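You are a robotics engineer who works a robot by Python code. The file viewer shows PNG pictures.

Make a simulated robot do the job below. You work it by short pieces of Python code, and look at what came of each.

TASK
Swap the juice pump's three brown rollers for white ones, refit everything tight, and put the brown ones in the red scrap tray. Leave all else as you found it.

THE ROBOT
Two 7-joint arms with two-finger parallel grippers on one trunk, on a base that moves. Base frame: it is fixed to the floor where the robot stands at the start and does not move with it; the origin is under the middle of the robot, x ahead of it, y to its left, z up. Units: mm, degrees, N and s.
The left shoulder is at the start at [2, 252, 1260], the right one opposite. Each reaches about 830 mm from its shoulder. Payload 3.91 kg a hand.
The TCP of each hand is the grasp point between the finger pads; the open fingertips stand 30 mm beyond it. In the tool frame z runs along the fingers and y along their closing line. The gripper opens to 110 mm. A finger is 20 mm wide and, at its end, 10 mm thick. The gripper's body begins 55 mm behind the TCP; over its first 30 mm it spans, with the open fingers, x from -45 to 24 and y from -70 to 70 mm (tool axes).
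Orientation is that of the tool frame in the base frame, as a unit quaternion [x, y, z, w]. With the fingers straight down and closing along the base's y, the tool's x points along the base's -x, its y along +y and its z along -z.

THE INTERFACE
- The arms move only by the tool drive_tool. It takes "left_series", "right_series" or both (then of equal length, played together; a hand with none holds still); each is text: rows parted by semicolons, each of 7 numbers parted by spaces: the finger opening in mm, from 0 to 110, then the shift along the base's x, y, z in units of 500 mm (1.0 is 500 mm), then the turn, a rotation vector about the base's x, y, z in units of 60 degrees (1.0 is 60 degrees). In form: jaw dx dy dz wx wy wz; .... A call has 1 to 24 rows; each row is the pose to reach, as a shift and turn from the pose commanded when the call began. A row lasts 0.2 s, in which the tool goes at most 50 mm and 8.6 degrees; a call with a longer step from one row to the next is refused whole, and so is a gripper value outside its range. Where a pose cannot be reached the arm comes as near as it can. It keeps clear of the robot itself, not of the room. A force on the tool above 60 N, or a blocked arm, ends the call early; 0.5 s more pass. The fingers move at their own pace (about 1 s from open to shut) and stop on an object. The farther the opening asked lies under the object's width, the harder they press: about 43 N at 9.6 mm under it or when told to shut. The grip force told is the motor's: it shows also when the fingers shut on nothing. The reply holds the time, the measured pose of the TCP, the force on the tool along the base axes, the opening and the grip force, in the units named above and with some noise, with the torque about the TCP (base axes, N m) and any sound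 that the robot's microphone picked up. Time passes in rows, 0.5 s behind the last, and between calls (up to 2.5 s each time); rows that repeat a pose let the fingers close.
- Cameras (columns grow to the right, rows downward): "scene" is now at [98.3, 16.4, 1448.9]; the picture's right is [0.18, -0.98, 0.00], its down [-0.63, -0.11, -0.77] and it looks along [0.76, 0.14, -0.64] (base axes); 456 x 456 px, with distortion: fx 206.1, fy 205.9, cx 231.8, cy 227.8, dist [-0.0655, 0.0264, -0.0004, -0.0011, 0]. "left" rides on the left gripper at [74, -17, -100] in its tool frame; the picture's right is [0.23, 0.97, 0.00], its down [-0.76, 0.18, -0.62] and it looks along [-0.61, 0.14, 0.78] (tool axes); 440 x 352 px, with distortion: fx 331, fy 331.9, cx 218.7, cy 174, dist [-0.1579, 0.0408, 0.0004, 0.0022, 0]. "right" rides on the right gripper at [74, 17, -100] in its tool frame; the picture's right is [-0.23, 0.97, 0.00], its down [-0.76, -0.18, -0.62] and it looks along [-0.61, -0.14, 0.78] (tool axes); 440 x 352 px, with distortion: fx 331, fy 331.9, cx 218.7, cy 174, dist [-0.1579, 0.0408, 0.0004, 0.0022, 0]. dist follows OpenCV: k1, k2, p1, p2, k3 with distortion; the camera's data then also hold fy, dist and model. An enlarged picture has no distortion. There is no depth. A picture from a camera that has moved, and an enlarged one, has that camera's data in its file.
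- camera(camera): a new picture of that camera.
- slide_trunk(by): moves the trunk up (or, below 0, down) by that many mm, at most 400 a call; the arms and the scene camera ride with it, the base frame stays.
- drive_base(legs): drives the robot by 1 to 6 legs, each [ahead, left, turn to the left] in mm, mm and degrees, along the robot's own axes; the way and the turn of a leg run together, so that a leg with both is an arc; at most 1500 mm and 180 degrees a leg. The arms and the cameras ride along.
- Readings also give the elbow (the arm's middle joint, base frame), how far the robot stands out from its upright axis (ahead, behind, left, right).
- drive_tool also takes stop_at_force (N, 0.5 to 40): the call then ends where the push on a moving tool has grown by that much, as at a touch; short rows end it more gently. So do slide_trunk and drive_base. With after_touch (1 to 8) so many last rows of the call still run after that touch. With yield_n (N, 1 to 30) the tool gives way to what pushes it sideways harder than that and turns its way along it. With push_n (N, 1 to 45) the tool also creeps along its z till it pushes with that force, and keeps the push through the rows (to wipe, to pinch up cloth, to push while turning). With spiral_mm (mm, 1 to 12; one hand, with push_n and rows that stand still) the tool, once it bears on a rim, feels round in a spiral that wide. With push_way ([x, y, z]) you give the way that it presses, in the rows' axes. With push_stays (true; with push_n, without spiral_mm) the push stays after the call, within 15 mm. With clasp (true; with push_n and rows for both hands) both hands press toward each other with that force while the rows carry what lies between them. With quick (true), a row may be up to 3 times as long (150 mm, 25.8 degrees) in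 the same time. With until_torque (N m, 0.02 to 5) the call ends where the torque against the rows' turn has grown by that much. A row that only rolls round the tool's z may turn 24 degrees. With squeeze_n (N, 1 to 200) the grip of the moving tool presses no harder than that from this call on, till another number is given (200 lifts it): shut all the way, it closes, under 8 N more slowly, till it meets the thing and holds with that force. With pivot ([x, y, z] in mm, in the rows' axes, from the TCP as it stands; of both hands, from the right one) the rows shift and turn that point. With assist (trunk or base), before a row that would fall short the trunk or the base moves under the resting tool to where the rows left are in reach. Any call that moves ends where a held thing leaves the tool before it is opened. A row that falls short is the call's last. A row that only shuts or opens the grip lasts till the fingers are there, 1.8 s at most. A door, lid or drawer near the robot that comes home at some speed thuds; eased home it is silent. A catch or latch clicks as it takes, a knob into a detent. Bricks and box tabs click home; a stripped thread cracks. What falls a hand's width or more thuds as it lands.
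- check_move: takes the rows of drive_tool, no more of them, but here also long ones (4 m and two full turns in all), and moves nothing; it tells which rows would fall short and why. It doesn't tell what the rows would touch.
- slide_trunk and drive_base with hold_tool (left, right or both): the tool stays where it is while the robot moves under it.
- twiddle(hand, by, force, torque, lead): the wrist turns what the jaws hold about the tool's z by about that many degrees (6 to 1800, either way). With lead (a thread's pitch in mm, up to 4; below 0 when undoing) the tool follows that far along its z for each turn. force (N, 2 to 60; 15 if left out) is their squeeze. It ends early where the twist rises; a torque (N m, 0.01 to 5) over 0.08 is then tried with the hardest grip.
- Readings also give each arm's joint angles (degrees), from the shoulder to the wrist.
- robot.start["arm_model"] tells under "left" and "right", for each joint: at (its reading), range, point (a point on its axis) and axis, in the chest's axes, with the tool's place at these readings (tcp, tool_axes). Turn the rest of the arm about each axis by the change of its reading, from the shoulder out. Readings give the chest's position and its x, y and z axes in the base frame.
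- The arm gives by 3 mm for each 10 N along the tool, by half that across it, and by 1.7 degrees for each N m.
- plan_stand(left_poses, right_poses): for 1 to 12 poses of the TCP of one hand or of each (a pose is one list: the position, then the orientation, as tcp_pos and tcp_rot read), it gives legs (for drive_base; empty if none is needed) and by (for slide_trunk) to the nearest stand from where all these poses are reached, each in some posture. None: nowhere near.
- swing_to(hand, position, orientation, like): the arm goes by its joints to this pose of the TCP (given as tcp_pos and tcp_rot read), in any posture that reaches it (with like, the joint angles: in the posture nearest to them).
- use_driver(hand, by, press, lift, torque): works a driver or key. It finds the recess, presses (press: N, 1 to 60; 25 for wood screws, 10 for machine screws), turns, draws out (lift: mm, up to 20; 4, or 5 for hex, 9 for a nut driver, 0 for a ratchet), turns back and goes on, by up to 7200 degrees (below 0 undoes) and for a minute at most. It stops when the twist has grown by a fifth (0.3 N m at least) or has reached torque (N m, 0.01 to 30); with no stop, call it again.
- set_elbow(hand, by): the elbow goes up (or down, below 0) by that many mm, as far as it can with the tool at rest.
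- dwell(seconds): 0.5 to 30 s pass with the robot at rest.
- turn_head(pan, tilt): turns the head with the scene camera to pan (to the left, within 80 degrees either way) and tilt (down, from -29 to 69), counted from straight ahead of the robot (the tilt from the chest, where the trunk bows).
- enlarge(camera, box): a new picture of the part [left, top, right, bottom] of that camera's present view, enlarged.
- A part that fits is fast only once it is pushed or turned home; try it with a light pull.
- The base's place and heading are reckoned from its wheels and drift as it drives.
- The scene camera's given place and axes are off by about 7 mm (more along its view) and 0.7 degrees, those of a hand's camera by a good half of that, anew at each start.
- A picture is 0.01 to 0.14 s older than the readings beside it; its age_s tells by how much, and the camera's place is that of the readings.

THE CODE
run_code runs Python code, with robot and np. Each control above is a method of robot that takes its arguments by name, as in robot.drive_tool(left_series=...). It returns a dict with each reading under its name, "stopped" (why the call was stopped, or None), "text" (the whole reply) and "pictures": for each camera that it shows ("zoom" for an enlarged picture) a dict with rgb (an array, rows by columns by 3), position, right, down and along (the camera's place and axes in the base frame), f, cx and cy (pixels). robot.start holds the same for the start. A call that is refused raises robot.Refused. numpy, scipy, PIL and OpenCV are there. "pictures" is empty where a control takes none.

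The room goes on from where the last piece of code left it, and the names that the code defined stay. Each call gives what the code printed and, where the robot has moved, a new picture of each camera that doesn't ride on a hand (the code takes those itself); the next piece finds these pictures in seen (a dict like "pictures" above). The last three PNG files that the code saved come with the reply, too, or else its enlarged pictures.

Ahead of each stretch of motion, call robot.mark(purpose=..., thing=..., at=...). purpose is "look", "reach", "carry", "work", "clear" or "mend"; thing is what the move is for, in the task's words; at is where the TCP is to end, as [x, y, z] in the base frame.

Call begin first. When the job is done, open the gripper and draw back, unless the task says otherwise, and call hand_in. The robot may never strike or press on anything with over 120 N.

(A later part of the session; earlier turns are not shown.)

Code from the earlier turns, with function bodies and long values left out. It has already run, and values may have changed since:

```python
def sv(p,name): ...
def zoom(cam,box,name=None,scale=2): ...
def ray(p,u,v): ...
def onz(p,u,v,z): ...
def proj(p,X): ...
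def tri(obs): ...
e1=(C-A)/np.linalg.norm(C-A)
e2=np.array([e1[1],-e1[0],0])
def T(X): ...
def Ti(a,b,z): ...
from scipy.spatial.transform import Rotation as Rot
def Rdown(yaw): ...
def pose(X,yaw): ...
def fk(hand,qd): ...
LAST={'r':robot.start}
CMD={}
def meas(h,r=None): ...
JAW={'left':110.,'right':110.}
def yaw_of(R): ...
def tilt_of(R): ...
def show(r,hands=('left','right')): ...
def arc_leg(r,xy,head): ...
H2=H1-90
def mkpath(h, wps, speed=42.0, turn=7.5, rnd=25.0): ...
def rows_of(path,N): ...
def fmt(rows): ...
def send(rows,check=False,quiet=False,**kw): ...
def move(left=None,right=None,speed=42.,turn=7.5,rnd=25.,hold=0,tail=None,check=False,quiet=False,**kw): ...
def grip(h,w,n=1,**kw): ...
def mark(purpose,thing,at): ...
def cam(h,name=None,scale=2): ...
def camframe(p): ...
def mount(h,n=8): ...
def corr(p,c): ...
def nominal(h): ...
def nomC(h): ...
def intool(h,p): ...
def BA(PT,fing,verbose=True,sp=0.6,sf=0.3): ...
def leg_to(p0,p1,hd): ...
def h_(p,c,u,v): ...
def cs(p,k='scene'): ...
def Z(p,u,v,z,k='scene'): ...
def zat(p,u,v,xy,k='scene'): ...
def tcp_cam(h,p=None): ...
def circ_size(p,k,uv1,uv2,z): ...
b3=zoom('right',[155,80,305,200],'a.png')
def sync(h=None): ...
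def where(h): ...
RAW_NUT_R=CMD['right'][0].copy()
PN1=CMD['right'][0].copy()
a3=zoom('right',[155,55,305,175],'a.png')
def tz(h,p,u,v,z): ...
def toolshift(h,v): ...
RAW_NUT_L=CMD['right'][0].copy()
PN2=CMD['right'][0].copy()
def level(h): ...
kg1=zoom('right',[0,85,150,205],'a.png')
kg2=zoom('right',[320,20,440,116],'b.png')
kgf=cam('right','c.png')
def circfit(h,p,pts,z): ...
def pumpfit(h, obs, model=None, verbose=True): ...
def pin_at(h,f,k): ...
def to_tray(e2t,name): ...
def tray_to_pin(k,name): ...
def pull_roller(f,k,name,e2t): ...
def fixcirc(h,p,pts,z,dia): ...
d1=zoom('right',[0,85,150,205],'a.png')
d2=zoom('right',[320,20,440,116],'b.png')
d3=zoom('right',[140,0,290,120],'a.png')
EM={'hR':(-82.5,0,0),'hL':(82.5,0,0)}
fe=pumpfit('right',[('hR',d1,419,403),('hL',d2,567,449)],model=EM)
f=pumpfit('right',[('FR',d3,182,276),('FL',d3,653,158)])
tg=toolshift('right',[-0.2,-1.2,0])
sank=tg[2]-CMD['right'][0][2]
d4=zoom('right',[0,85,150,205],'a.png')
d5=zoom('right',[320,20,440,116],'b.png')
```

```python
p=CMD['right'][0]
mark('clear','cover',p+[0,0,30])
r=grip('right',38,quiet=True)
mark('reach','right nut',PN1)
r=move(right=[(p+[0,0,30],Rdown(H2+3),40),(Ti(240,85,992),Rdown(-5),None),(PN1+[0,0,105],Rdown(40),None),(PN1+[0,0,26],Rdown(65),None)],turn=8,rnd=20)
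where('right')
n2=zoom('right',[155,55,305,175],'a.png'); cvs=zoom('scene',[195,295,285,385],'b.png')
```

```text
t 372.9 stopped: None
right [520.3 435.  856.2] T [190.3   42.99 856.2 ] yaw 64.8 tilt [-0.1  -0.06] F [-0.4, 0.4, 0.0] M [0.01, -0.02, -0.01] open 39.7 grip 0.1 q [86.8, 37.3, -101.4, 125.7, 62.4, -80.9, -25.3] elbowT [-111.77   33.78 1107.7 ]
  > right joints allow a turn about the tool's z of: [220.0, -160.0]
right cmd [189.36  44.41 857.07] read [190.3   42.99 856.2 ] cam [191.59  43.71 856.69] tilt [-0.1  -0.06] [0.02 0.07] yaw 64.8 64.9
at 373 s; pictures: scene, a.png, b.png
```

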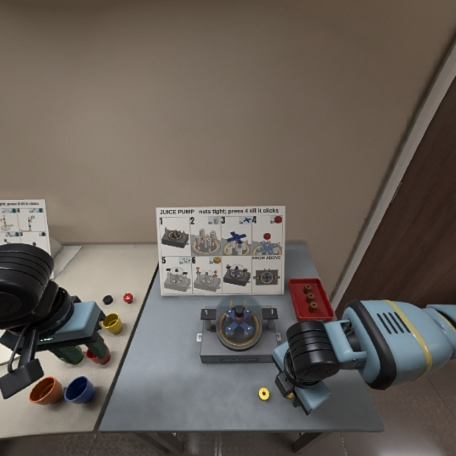

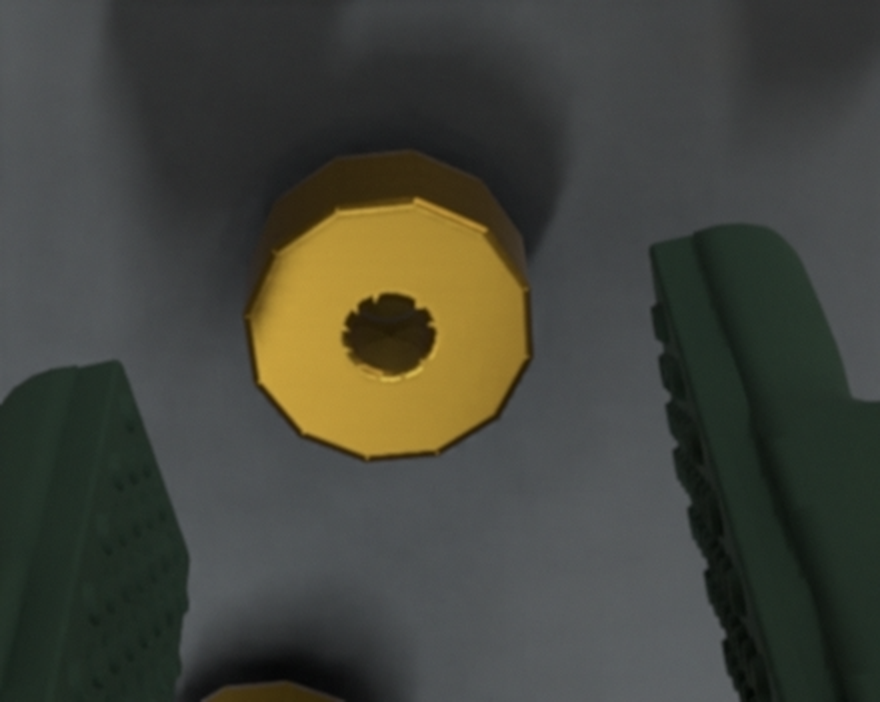

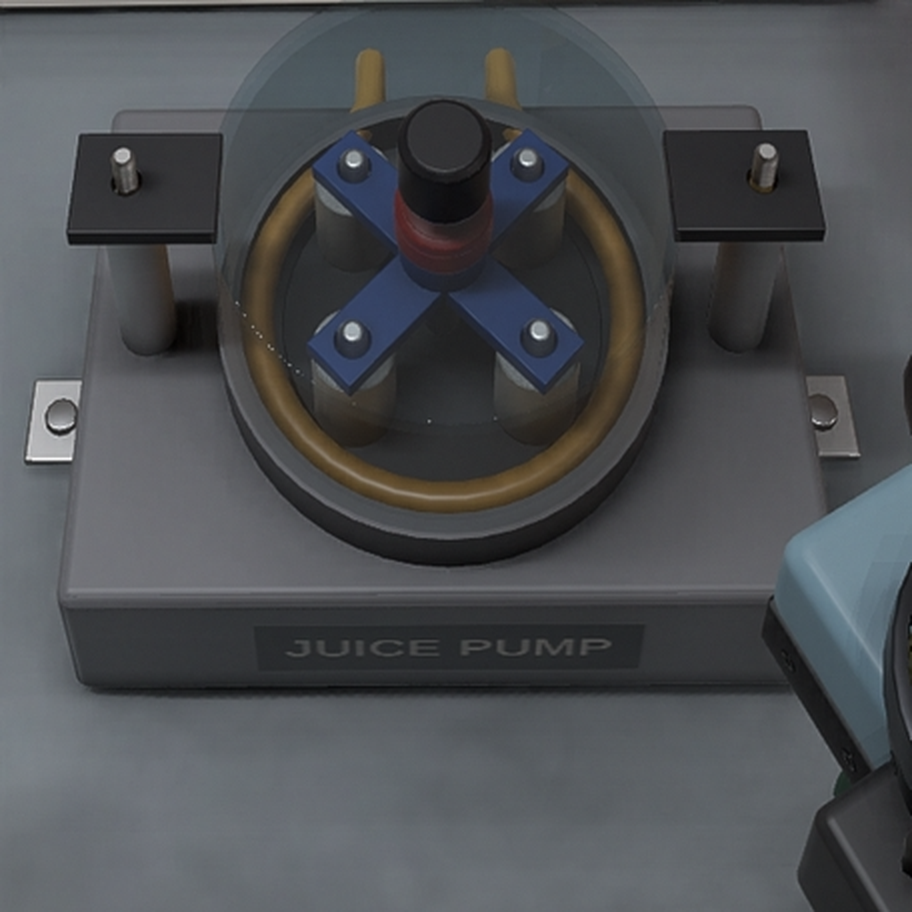

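```python
def nutfit(p,pts,dia=25.0):
    a=circfit('right',p,pts,15);b=circfit('right',p,pts,45); z=15+30*(dia-a[1])/(b[1]-a[1]); return circfit('right',p,pts,z)[0]
vt=[(338,208),(415,200),(486,229),(529,289),(532,355),(499,418),(438,454),(368,459),(303,434),(257,384),(247,317),(274,254)]
print('ref held',nutfit(b3,[(353,214),(441,210),(524,244),(466,482),(384,488),(306,459),(279,265),(535,443)],24.75),'ref a3',nutfit(a3,[(248,340),(543,342),(398,202),(393,465),(323,221),(473,221),(322,449),(462,451)],24.75))
nt=nutfit(n2,vt,24.75); print(nt)
nt=circfit('right',n2,vt,43.3)[0]; print(nt,circfit('right',n2,vt,43.3)[1])
g=toolshift('right',[nt[0],nt[1],25.0])
r=move(right=[(g,None,34)],speed=12,quiet=True)
r=grip('right',14); where('right')
n3=zoom('right',[155,80,305,200],'c.png')
mark('carry','right nut',[RAW_NUT_R[0],RAW_NUT_R[1],965])
SR=RAW_NUT_R
r=move(right=[(g+[0,0,95],Rdown(88),None),(Ti(205,115,992),Rdown(135),None),([SR[0],SR[1],995],Rdown(170),None),([SR[0],SR[1],980],Rdown(174),None)],turn=8,rnd=16)
where('right')
n4=zoom('right',[125,40,325,200],'a.png'); n4f=cam('right','b.png')
```

```text
ref held [-0.87  0.15 18.13] ref a3 [ 0.37 -0.54 41.83]
[ 0.06 -1.01 43.36]
[ 0.09 -1.   43.3 ] 24.73951223613392
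t 374.4 stopped: None
right [520.2 433.9 831.8] T [189.56  43.81 831.8 ] yaw 64.9 tilt [ 0.18 -0.29] F [-0.5, -0.1, 0.7] M [0.04, -0.01, 0.02] open 22.0 grip 36.1 q [84.3, 36.8, -103.0, 123.2, 58.9, -78.9, -26.0] elbowT [-110.45   28.66 1095.5 ]
  > right joints allow a turn about the tool's z of: [230.0, -170.0]
right cmd [189.76  45.34 832.07] read [189.56  43.81 831.8 ] cam [190.01  43.45 830.41] tilt [ 0.18 -0.29] [ 0.25 -0.29] yaw 64.9 65.0
t 377.9 stopped: None
right [628.2 343.2 978.5] T [222.19 181.02 978.5 ] yaw 173.7 tilt [ 0.11 -0.01] F [0.4, 1.0, -1.4] M [-0.04, 0.02, 0.0] open 22.0 grip 35.8 q [105.7, 28.5, -95.3, 103.4, 86.9, -84.3, -151.4] elbowT [ -64.54   72.84 1202.5 ]
  > right joints allow a turn about the tool's z of: [320.0, -20.0]
right cmd [223.   181.16 980.  ] read [222.19 181.02 978.5 ] cam [220.78 181.22 979.65] tilt [ 0.11 -0.01] [ 0.11 -0.04] yaw 173.7 173.7
at 378 s; pictures: scene, c.png, a.png, b.png
```

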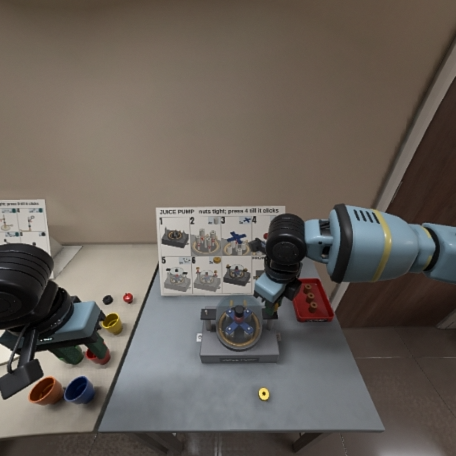

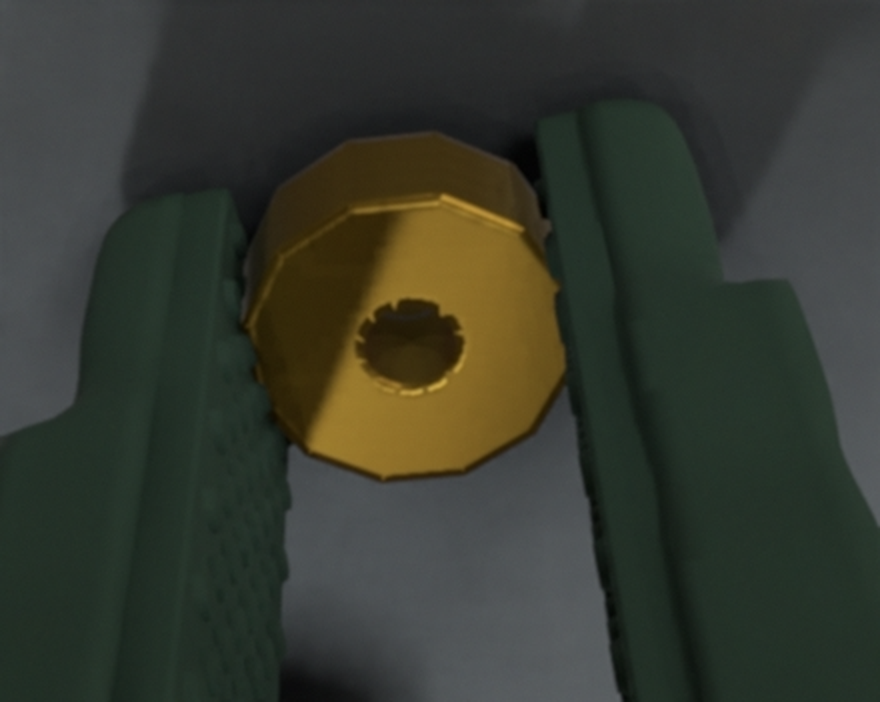

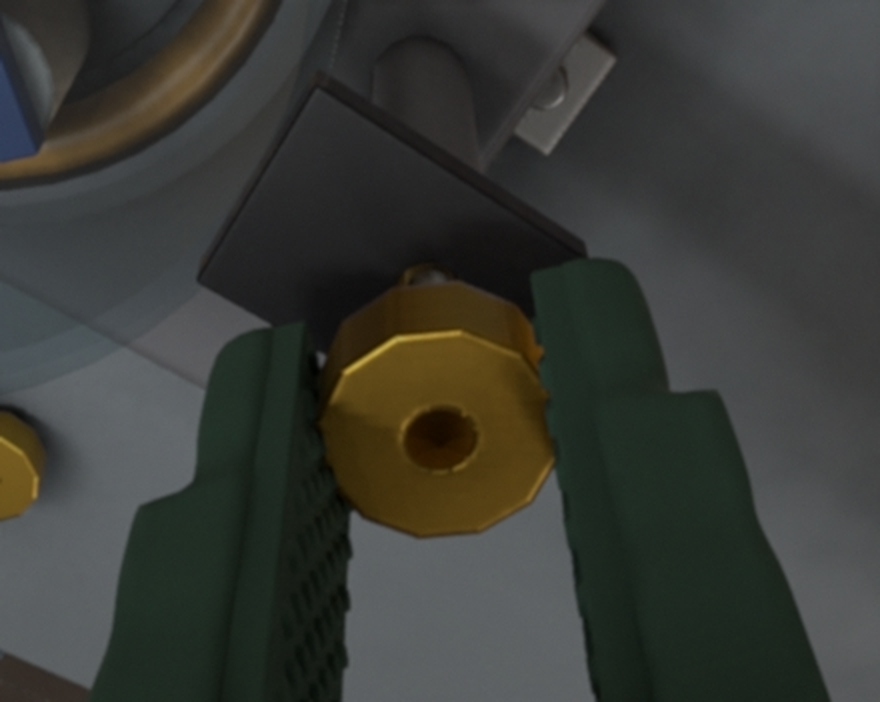

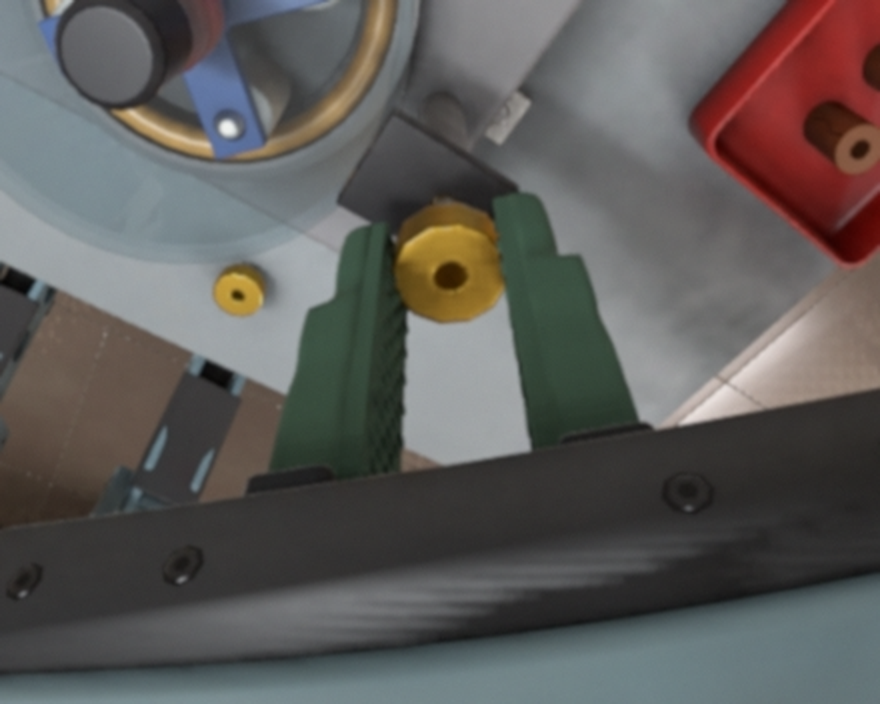

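```python
Rc=Rdown(H2)
def rel(p,u,v,z):
    x=Rc.apply(tz('right',p,u,v,z)); return np.array([x@e1,x@e2])
sRr=rel(d4,369,483,21.2); sLr=rel(d5,657,522,21.2); print(sRr,sLr,np.linalg.norm(sRr-sLr),rel(d4,419,403,33.64),rel(d5,567,449,33.64))
ER={k:tuple(rel(d4,u,v,33.64)-sRr)+(0,) for k,(u,v) in {'of':(205,318),'if':(583,225),'ib':(712,467),'ob':(368,540)}.items()}
EL={k:tuple(rel(d5,u,v,33.64)-sLr)+(0,) for k,(u,v) in {'of':(823,194),'if':(207,336),'ib':(203,699),'ob':(748,586)}.items()}
print({k:np.array(v) for k,v in ER.items()},{k:np.array(v) for k,v in EL.items()})
fs=pumpfit('right',[('ib',n4,317,88),('if',n4,199,281),('ob',n4,586,256)],model=ER)
print('stud in tool',CMD['right'][1].inv().apply(fs[:3]))
print('hole arc',[ (z,tz('right',n4,428,263,z)) for z in (51,53)])
print('nut',nutfit(n3,[(351,208),(441,195),(524,229),(467,471),(384,479),(306,453),(279,258),(535,434),(246,326)],24.75),tz('right',n4,441,439,18.7))
```

```text
[-82.7   -1.01] [82.11 -3.06] 164.8262652749249 [-82.8   -1.14] [82.19 -2.77]
{'of': array([-14.35, -13.26,   0.  ]), 'if': array([ 24.01, -14.14,   0.  ]), 'ib': array([23.98, 13.4 ,  0.  ]), 'ob': array([-13.95,  14.01,   0.  ])} {'of': array([ 13.62, -13.5 ,   0.  ]), 'if': array([-23.81, -13.19,   0.  ]), 'ib': array([-23.55,  14.21,   0.  ]), 'ob': array([13.83, 13.81,  0.  ])}
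rel [ -1.89   1.34 -56.1 ] inT -0.72 -2.21 yaw 1.11 res [0.31 0.27 0.19] abs [222.29 178.95 923.9 ]
stud in tool [-2.02 -1.14 56.1 ]
hole arc [(51, array([ 3.59,  0.17, 51.  ])), (53, array([ 2.66, -0.02, 53.  ]))]
nut [-0.    0.46 18.08] [-0.4   0.32 18.7 ]
at 378 s; pictures: none, as the robot has not moved
```

```python
n5=zoom('right',[20,0,170,120],'a.png'); n6=zoom('right',[160,40,280,136],'b.png')
for z in (50.5,51.7,53):
    out=[]
    for k,uv in (('ib',(317,88)),('if',(199,281)),('ob',(586,256))):
        x=CMD['right'][1].apply(tz('right',n4,*uv,z))-(ER[k][0]*e1+ER[k][1]*e2); out.append(CMD['right'][1].inv().apply(x)[:2])
    print(z,out)
```

```text
50.5 [array([-0.3 , -0.54]), array([-0.31,  0.05]), array([ 1.24, -1.39])]
51.7 [array([-0.68, -0.72]), array([-0.84, -0.28]), array([ 0.65, -1.36])]
53 [array([-1.09, -0.9 ]), array([-1.41, -0.64]), array([ 0.02, -1.33])]
at 378 s; pictures: a.png, b.png
```

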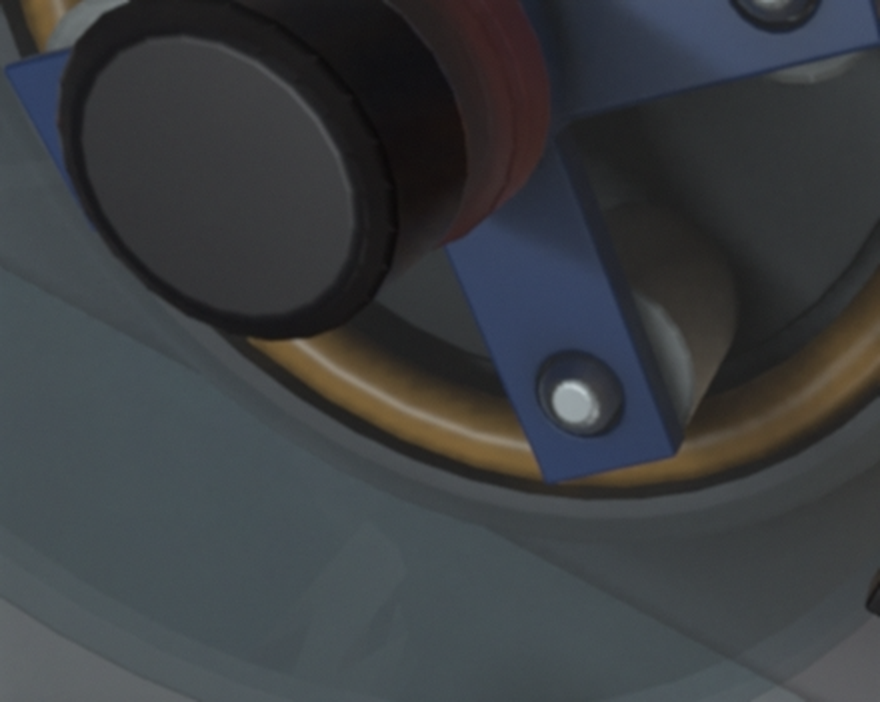

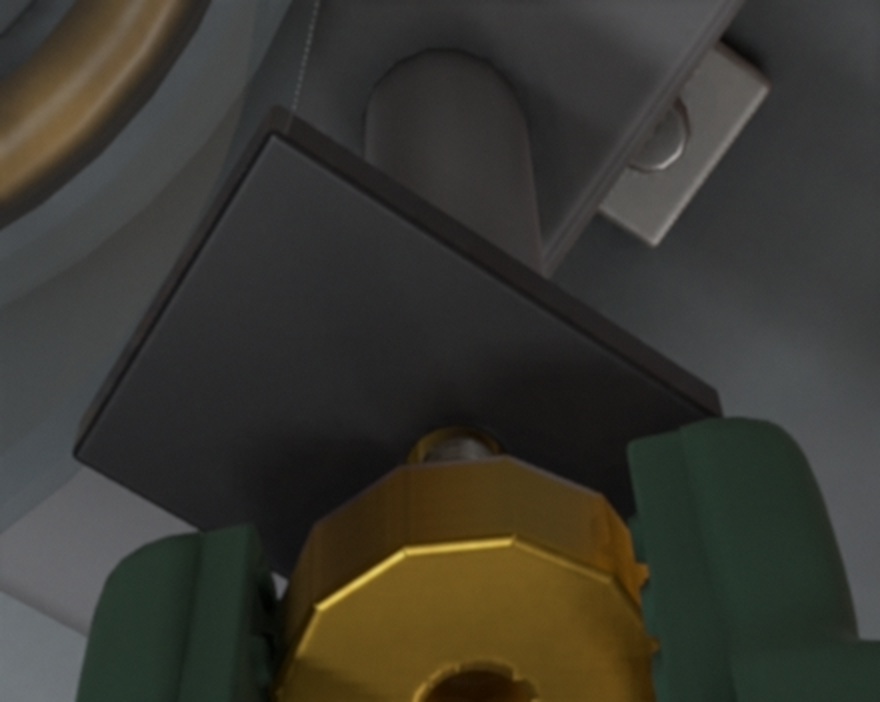

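```python
def derot(v,a=0.7):
    w=Rot.from_euler('z',-a,degrees=True).apply(v[0]*e1+v[1]*e2); return (w@e1,w@e2,v[2])
MR={k:derot(v) for k,v in ER.items()}; MR.update({'FR':(82.45-24.3,-24.3,-30.2),'BR':(82.45-24.3,24.3,-30.2),'knob':(82.45,0,18.0)})
ML={k:derot(v) for k,v in EL.items()}; ML.update({'FL':(-82.45+24.3,-24.3,-30.2),'BL':(-82.45+24.3,24.3,-30.2),'knob':(-82.45,0,18.0)})
fs=pumpfit('right',[('ib',n6,275,135),('if',n6,75,458),('FR',n5,572,402),('knob',n5,217,176)],model=MR)
print('stud in tool',CMD['right'][1].inv().apply(fs[:3]))
for z in (51,52,53): print(z,fixcirc('right',n6,[(408,458),(425,435),(457,426),(485,433),(507,453)],z,8.2))
```

```text
rel [  0.26  -0.03 -49.01] inT 0.19 0.18 yaw 0.97 res [0.09 0.28 0.3  0.1 ] abs [223.19 181.33 930.99]
stud in tool [ 0.26  0.   49.01]
51 (array([-0.47, -0.7 ]), array([-0.13,  0.09,  0.04, -0.03, -0.06]))
52 (array([-0.93, -0.79]), array([-0.12,  0.09,  0.04, -0.04, -0.05]))
53 (array([-1.39, -0.89]), array([-0.11,  0.09,  0.03, -0.04, -0.04]))
at 378 s; pictures: none, as the robot has not moved
```

```python
tg=toolshift('right',[-0.1,-0.65,0])
r=move(right=[(tg+[0,0,-1.5],None,None),(tg+[0,0,-21],None,None)],speed=2.5,rnd=0,stop_at_force=4)
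where('right'); print('sank',tg[2]-CMD['right'][0][2])
n7=zoom('right',[155,80,305,200],'a.png')
```

```text
t 380.3 stopped: stopped in row 9 (right hand): the force on the tool changed by as much as was asked; the commanded pose now lies on the row's line, as far along as the tool got
right [627.7 344.2 963.9] T [222.39 179.92 963.9 ] yaw 173.5 tilt [ 0. -0.] F [-0.3, -0.6, 0.4] M [-0.06, 0.02, -0.02] open 22.0 grip 35.6 q [104.3, 28.3, -95.9, 103.0, 85.5, -83.4, -151.4] elbowT [ -64.51   74.98 1193.9 ]
  > right joints allow a turn about the tool's z of: [320.0, -20.0]
  > stopped in row 9 (right hand): the force on the tool changed by as much as was asked; the commanded pose now lies on the row's line, as far along as the tool got
right cmd [222.1  179.88 963.8 ] read [222.39 179.92 963.9 ] cam [221.81 179.84 963.69] tilt [ 0. -0.] [-0.08 -0.02] yaw 173.5 173.7
sank 16.20385680706704
at 380 s; pictures: scene, a.png
```

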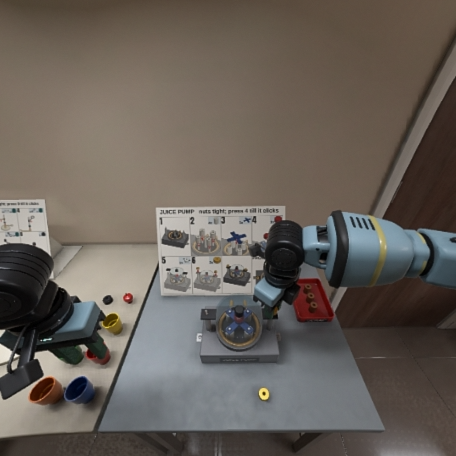

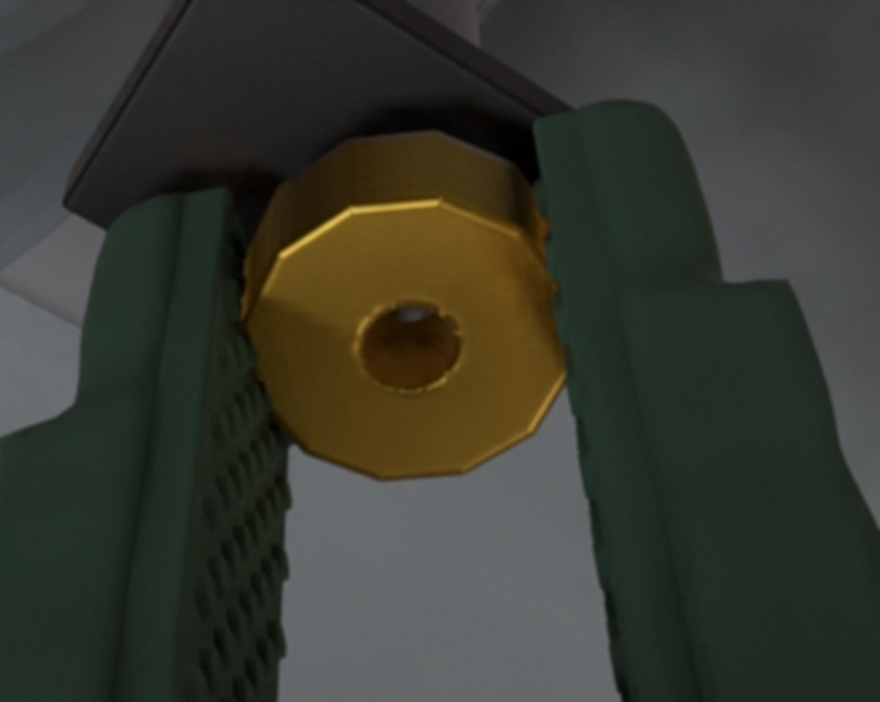

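```python
def roll_rows(h,deg,step=20.,jaw=None):
    n=int(np.ceil(abs(deg)/step)); ax=CMD[h][1].as_matrix()[:,2]
    return [[JAW[h] if jaw is None else jaw,0,0,0,*(ax*np.radians(deg*k/n))] for k in range(1,n+1)]
mark('work','right nut',CMD['right'][0]+[0,0,-4])
z0=CMD['right'][0][2]
r=send({'right':roll_rows('right',300)},push_n=4,until_torque=0.25)
where('right'); print('sank',z0-CMD['right'][0][2])
n8=zoom('right',[155,80,305,200],'a.png')
```

```text
t 384.4 stopped: None
right [628.  344.3 963.5] T [222.69 180.02 963.5 ] yaw -126.5 tilt [0.1  0.05] F [1.6, -2.5, 2.4] M [0.09, 0.06, 0.04] open 22.0 grip 36.3 q [84.9, 26.6, -71.9, 103.0, 71.8, -101.3, 144.9] elbowT [ -57.65   57.53 1102.1 ]
  > right joints allow a turn about the tool's z of: [30.0, -320.0]
right cmd [222.18 180.78 963.66] read [222.69 180.02 963.5 ] cam [221.67 181.54 963.83] tilt [0.1  0.05] [-0.02 -0.01] yaw -126.5 -126.3
sank 0.13348089199041624
at 384 s; pictures: scene, a.png
```

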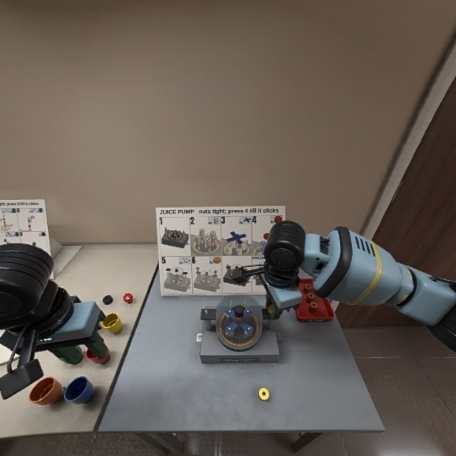

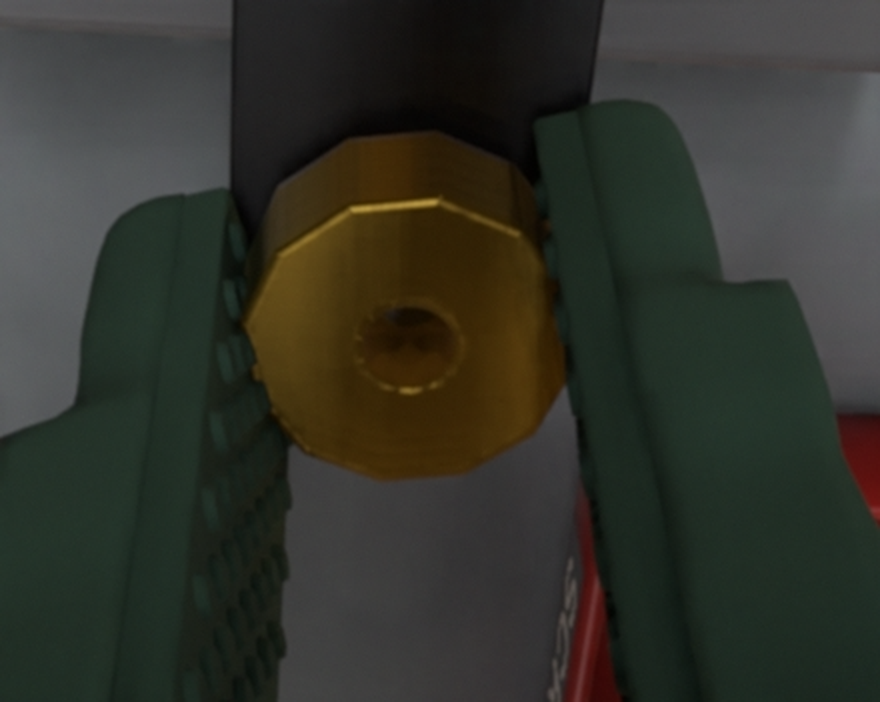

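```python
r=robot.twiddle(hand='right',by=1800,force=20,torque=0.4,lead=1.0); LAST['r']=r; show(r,['right'])
where('right')
n9=zoom('right',[155,80,305,200],'a.png'); zoom('scene',[245,285,305,345],'b.png');
```

```text
t 446.0 stopped: None
right [628.2 344.4 960.4] T [222.91 180.06 960.4 ] yaw -137.1 tilt [0.96 0.38] F [0.8, -0.2, 0.1] M [-0.01, -0.03, 0.02] open 35.6 grip 0.1 q [69.8, 19.9, -52.6, 103.4, 57.4, -115.0, 148.1] elbowT [ -23.61   36.35 1033.5 ]
  > fingers rolled: 1090.0
  > strokes: 7
right cmd [222.18 180.78 963.66] read [222.91 180.06 960.4 ] cam [222.55 181.14 961.24] tilt [0.96 0.38] [0.93 0.31] yaw -137.1 -137.1
at 446 s; pictures: scene, a.png, b.png
```

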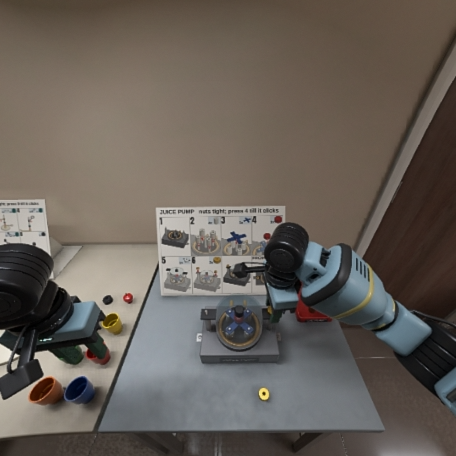

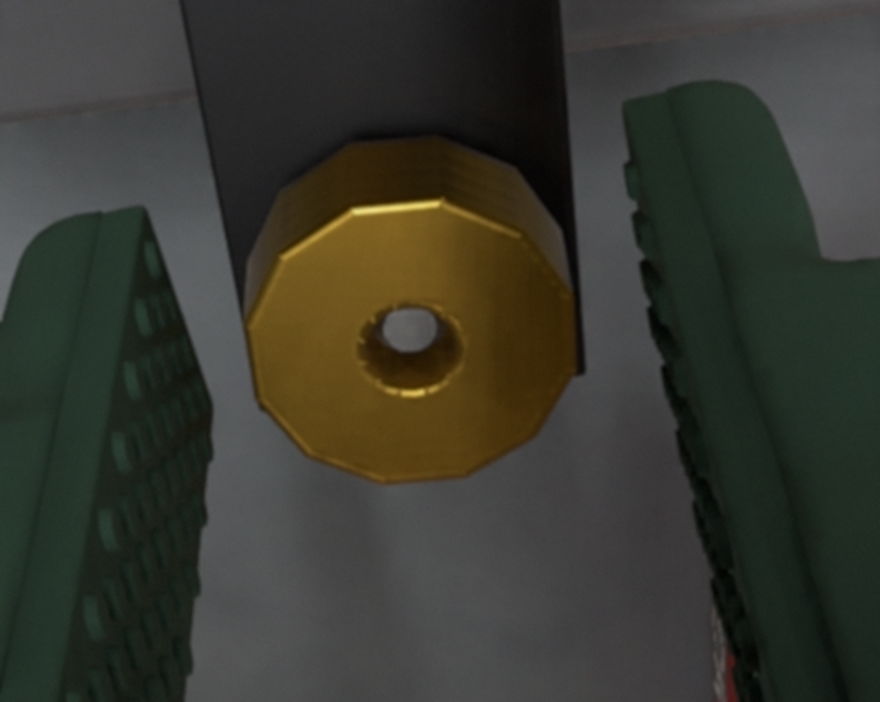

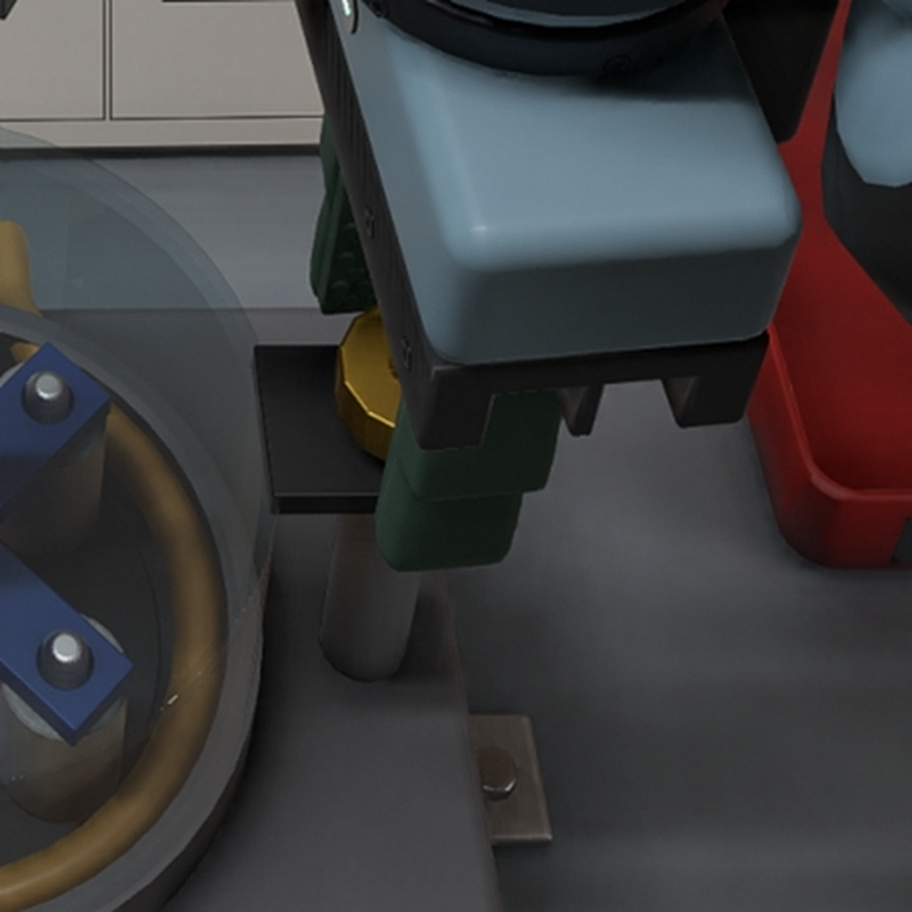

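```python
r=robot.set_elbow(hand='right',by=110); LAST['r']=r; show(r,['right']); where('right')
n10=zoom('right',[155,80,305,200],'b.png')
```

```text
t 447.5 stopped: None
right [627.9 344.8 960.4] T [222.91 179.56 960.4 ] yaw -137.1 tilt [0.75 0.29] F [0.5, -0.3, -0.4] M [0.05, -0.04, 0.02] open 35.6 grip 0.0 q [93.4, 28.7, -82.9, 103.5, 77.9, -92.3, 157.9] elbowT [ -67.81   66.18 1141.1 ]
right cmd [222.18 180.78 963.66] read [222.91 179.56 960.4 ] cam [222.2  180.3  960.84] tilt [0.75 0.29] [0.75 0.32] yaw -137.1 -137.1
at 448 s; pictures: scene, b.png
```

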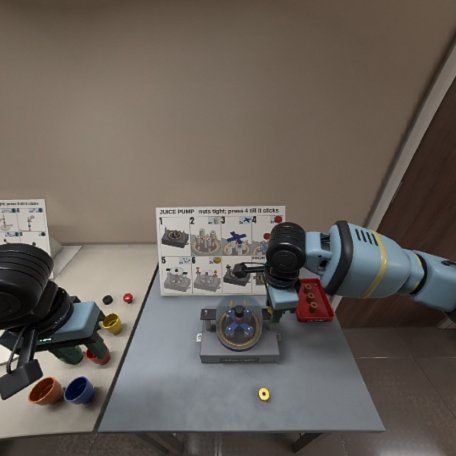

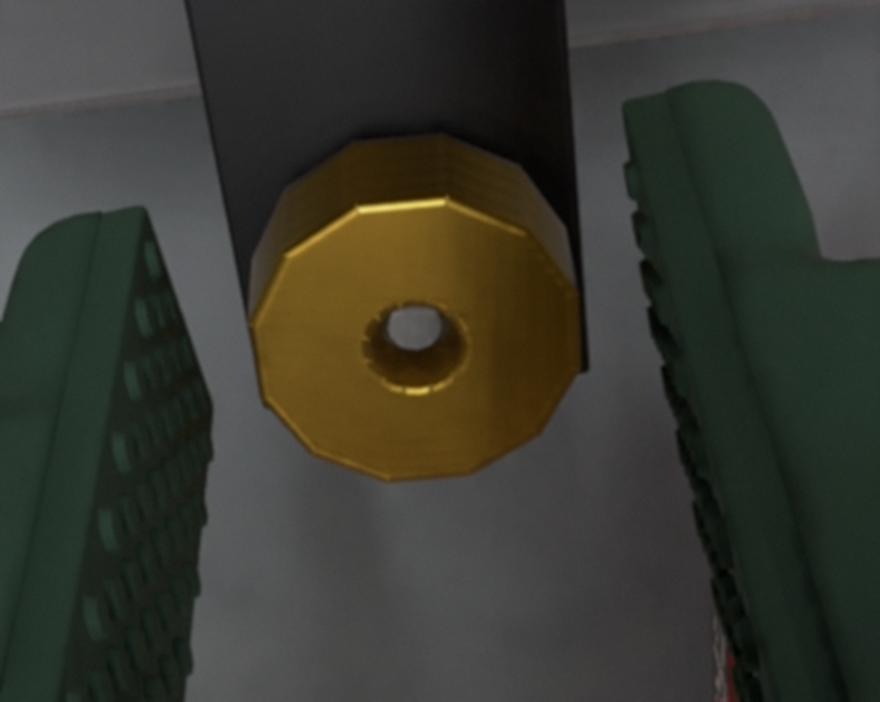

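```python
sync('right'); JAW['right']=36.
o=tz('right',n10,416,347,18.3); print(o)
tg=toolshift('right',[o[0],o[1],0])
r=move(right=[(tg,Rdown(yaw_of(CMD['right'][1])+120),None)],turn=8.2); where('right')
r=robot.twiddle(hand='right',by=720,force=20,torque=0.4,lead=1.0); LAST['r']=r; show(r,['right'])
where('right')
n11=zoom('right',[155,80,305,200],'a.png')
```

```text
[-0.27  0.65 18.3 ]
t 451.2 stopped: None
right [627.6 343.5 960. ] T [221.89 180.42 960.  ] yaw -17.2 tilt [ 0.32 -0.16] F [0.0, 0.7, -0.4] M [-0.04, -0.01, 0.0] open 35.6 grip 0.1 q [98.1, 28.8, -89.0, 103.0, 81.0, -88.1, 38.8] elbowT [ -67.07   71.71 1165.1 ]
  > right joints allow a turn about the tool's z of: [130.0, -210.0]
right cmd [222.36 180.6  960.62] read [221.89 180.42 960.  ] cam [223.2  181.36 960.71] tilt [ 0.32 -0.16] [0.29 0.03] yaw -17.2 -17.3
t 466.4 stopped: the twist at the wrist rose to the torque asked for
right [629.2 343.4 961.5] T [223.12 181.46 961.5 ] yaw -123.7 tilt [0.15 0.21] F [-0.5, -0.3, 0.3] M [0.03, 0.0, 0.01] open 37.0 grip 0.0 q [89.1, 27.6, -77.7, 102.8, 74.9, -96.7, 143.4] elbowT [ -60.1    64.18 1124.2 ]
  > fingers rolled: 89.0
  > strokes: 3
  > stopped: the twist at the wrist rose to the torque asked for
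right cmd [222.36 180.6  960.62] read [223.12 181.46 961.5 ] cam [223.7  180.86 960.85] tilt [0.15 0.21] [0.05 0.12] yaw -123.7 -123.6
at 466 s; pictures: scene, a.png
```

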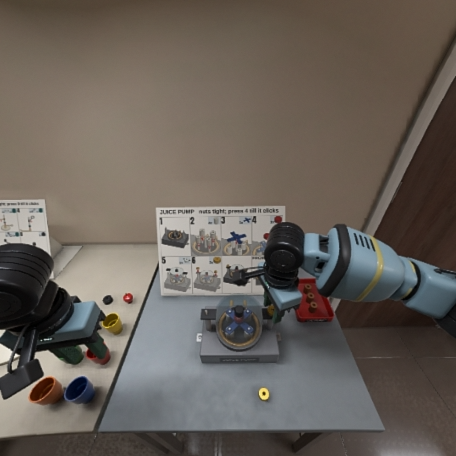

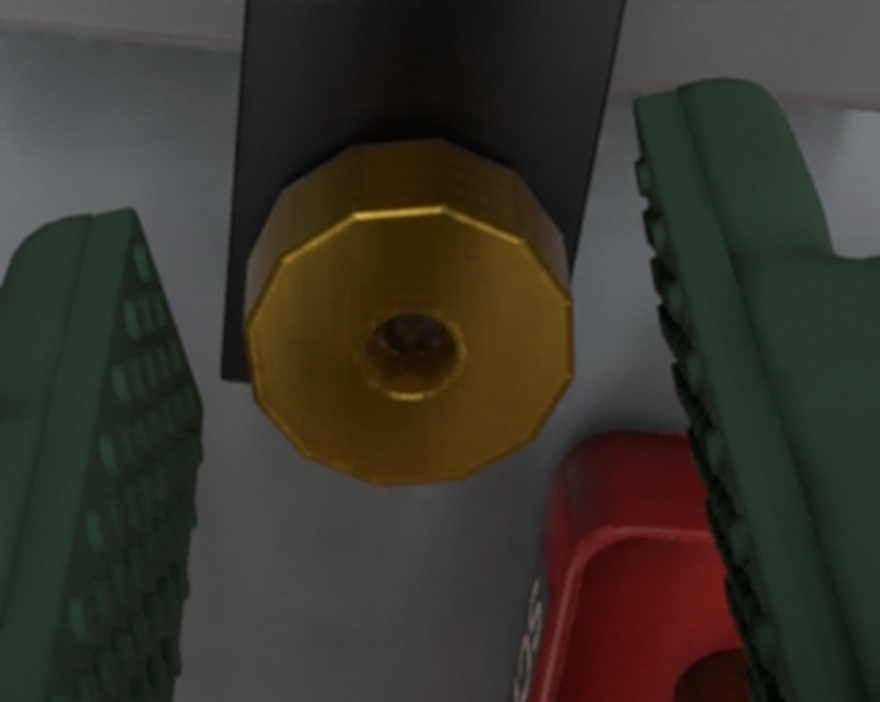

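```python
sync('right'); JAW['right']=37.
p=CMD['right'][0]; y0=yaw_of(CMD['right'][1])
mark('clear','right nut',p+[0,0,25])
mark('reach','left nut',PN2)
r=move(right=[(p+[0,0,26],Rdown(y0+4),40),(Ti(235,95,988),Rdown(-70),None),(PN2+[0,0,105],Rdown(-25),None),(PN2+[0,0,26],Rdown(5),None)],turn=8,rnd=18)
where('right')
m1=zoom('right',[155,55,305,175],'a.png'); rs=zoom('scene',[250,300,294,344],'b.png')
```

```text
t 470.5 stopped: None
right [565.  470.6 856.4] T [247.41  41.06 856.4 ] yaw 5.3 tilt [-0.01  0.11] F [0.6, -0.1, 0.0] M [0.01, 0.01, 0.0] open 40.3 grip 0.0 q [85.2, 26.9, -99.1, 120.7, 63.0, -84.3, 38.8] elbowT [ -55.71   54.74 1088.7 ]
  > right joints allow a turn about the tool's z of: [150.0, -230.0]
right cmd [248.5   41.56 857.21] read [247.41  41.06 856.4 ] cam [249.39  42.39 856.34] tilt [-0.01  0.11] [-0.1   0.17] yaw 5.3 5.3
at 470 s; pictures: scene, a.png, b.png
```

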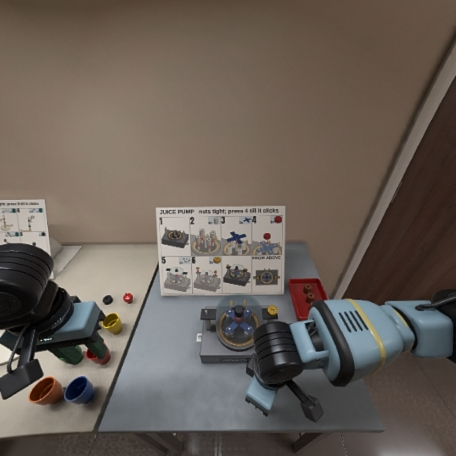

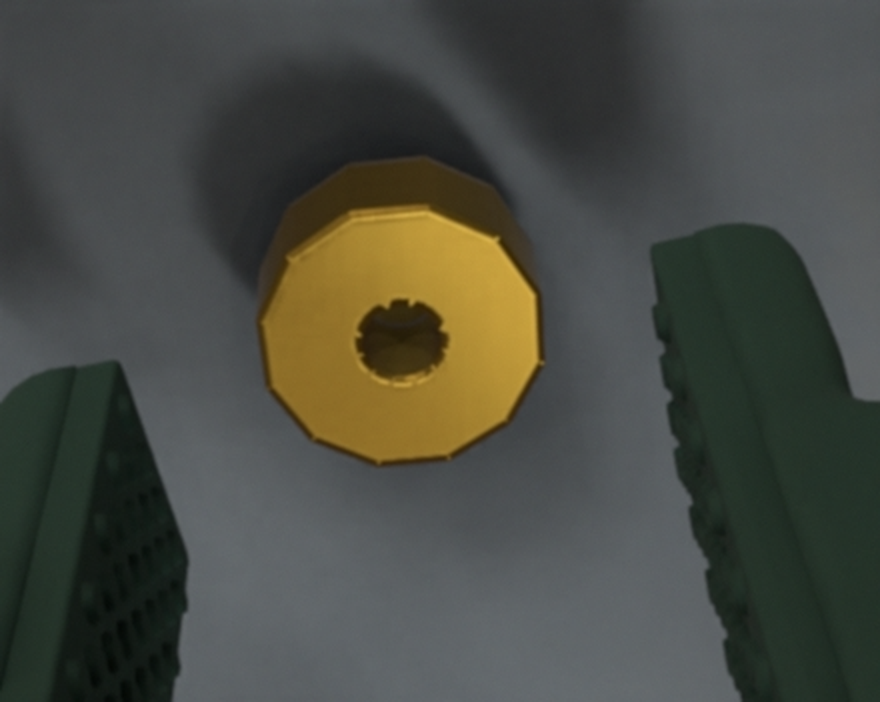

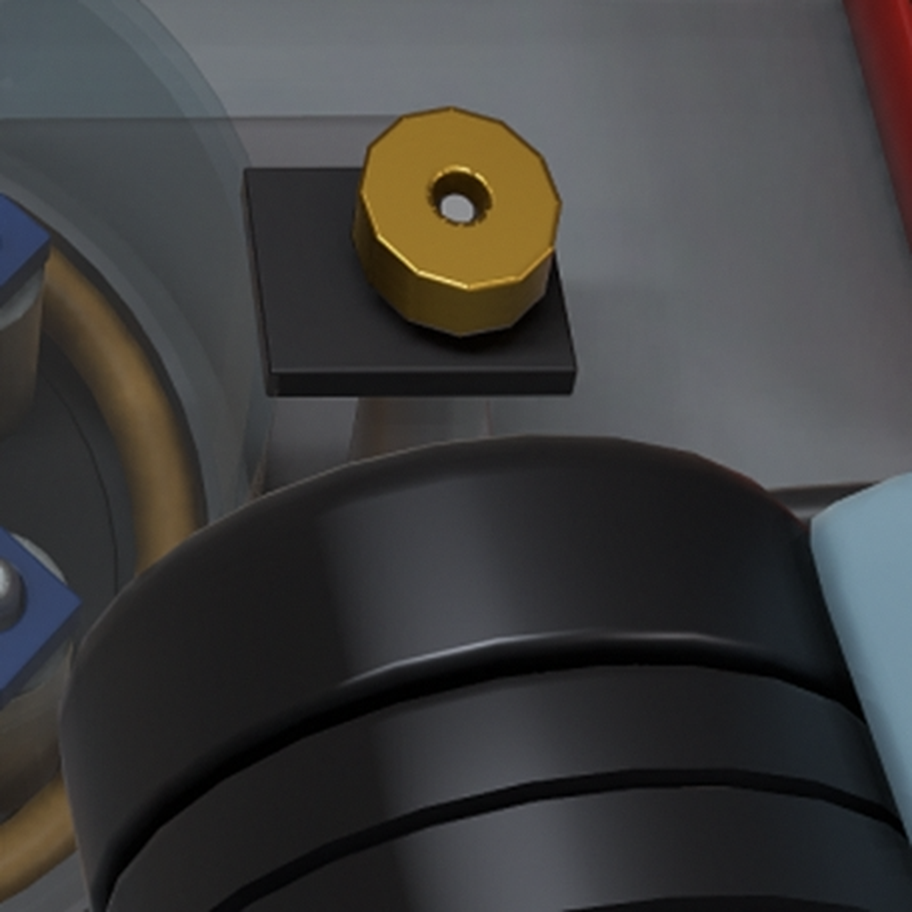

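```python
vt=[(349,212),(428,207),(498,237),(540,294),(544,362),(510,423),(449,459),(380,464),(314,439),(269,389),(259,323),(287,259)]
nt=nutfit(m1,vt,24.75); print(nt)
g=toolshift('right',[nt[0],nt[1],nt[2]-18.3])
assert abs(nt[2]-43.3)<1.3
r=move(right=[(g,None,34)],speed=12,quiet=True)
r=grip('right',14); where('right')
m2=zoom('right',[155,80,305,200],'c.png')
SL=RAW_NUT_L
mark('carry','left nut',[SL[0],SL[1],964])
r=move(right=[(g+[0,0,95],Rdown(35),None),(Ti(320,85,992),Rdown(100),None),([SL[0],SL[1],993],Rdown(165),None),([SL[0],SL[1],980],Rdown(171),None)],turn=8,rnd=16)
where('right')
m3=zoom('right',[160,40,280,136],'a.png'); m3f=cam('right','b.png')
```

```text
[-0.67 -0.17 43.36]
t 472.2 stopped: None
right [566.6 471.8 831.9] T [249.41  41.05 831.9 ] yaw 4.9 tilt [-0.    0.11] F [0.1, -0.4, 0.4] M [0.0, 0.03, 0.01] open 23.5 grip 40.0 q [83.4, 26.2, -101.6, 117.9, 60.4, -81.6, 38.4] elbowT [ -55.66   52.16 1082.1 ]
  > right joints allow a turn about the tool's z of: [160.0, -230.0]
right cmd [248.98  42.06 832.15] read [249.41  41.05 831.9 ] cam [248.85  41.33 832.63] tilt [-0.    0.11] [-0.04  0.11] yaw 4.9 5.0
t 477.0 stopped: None
right [757.4 442.6 979.1] T [385.18 178.25 979.1 ] yaw 170.7 tilt [ 0.11 -0.01] F [-0.2, -0.7, 0.1] M [0.05, 0.01, 0.01] open 23.5 grip 39.8 q [104.0, 1.5, -93.4, 81.9, 87.0, -86.0, -143.1] elbowT [  87.37  100.08 1191.  ]
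  > right joints allow a turn about the tool's z of: [320.0, -30.0]
right cmd [386.34 178.53 980.  ] read [385.18 178.25 979.1 ] cam [386.61 178.7  978.36] tilt [ 0.11 -0.01] [ 0.08 -0.08] yaw 170.7 170.8
at 477 s; pictures: scene, c.png, a.png, b.png
```

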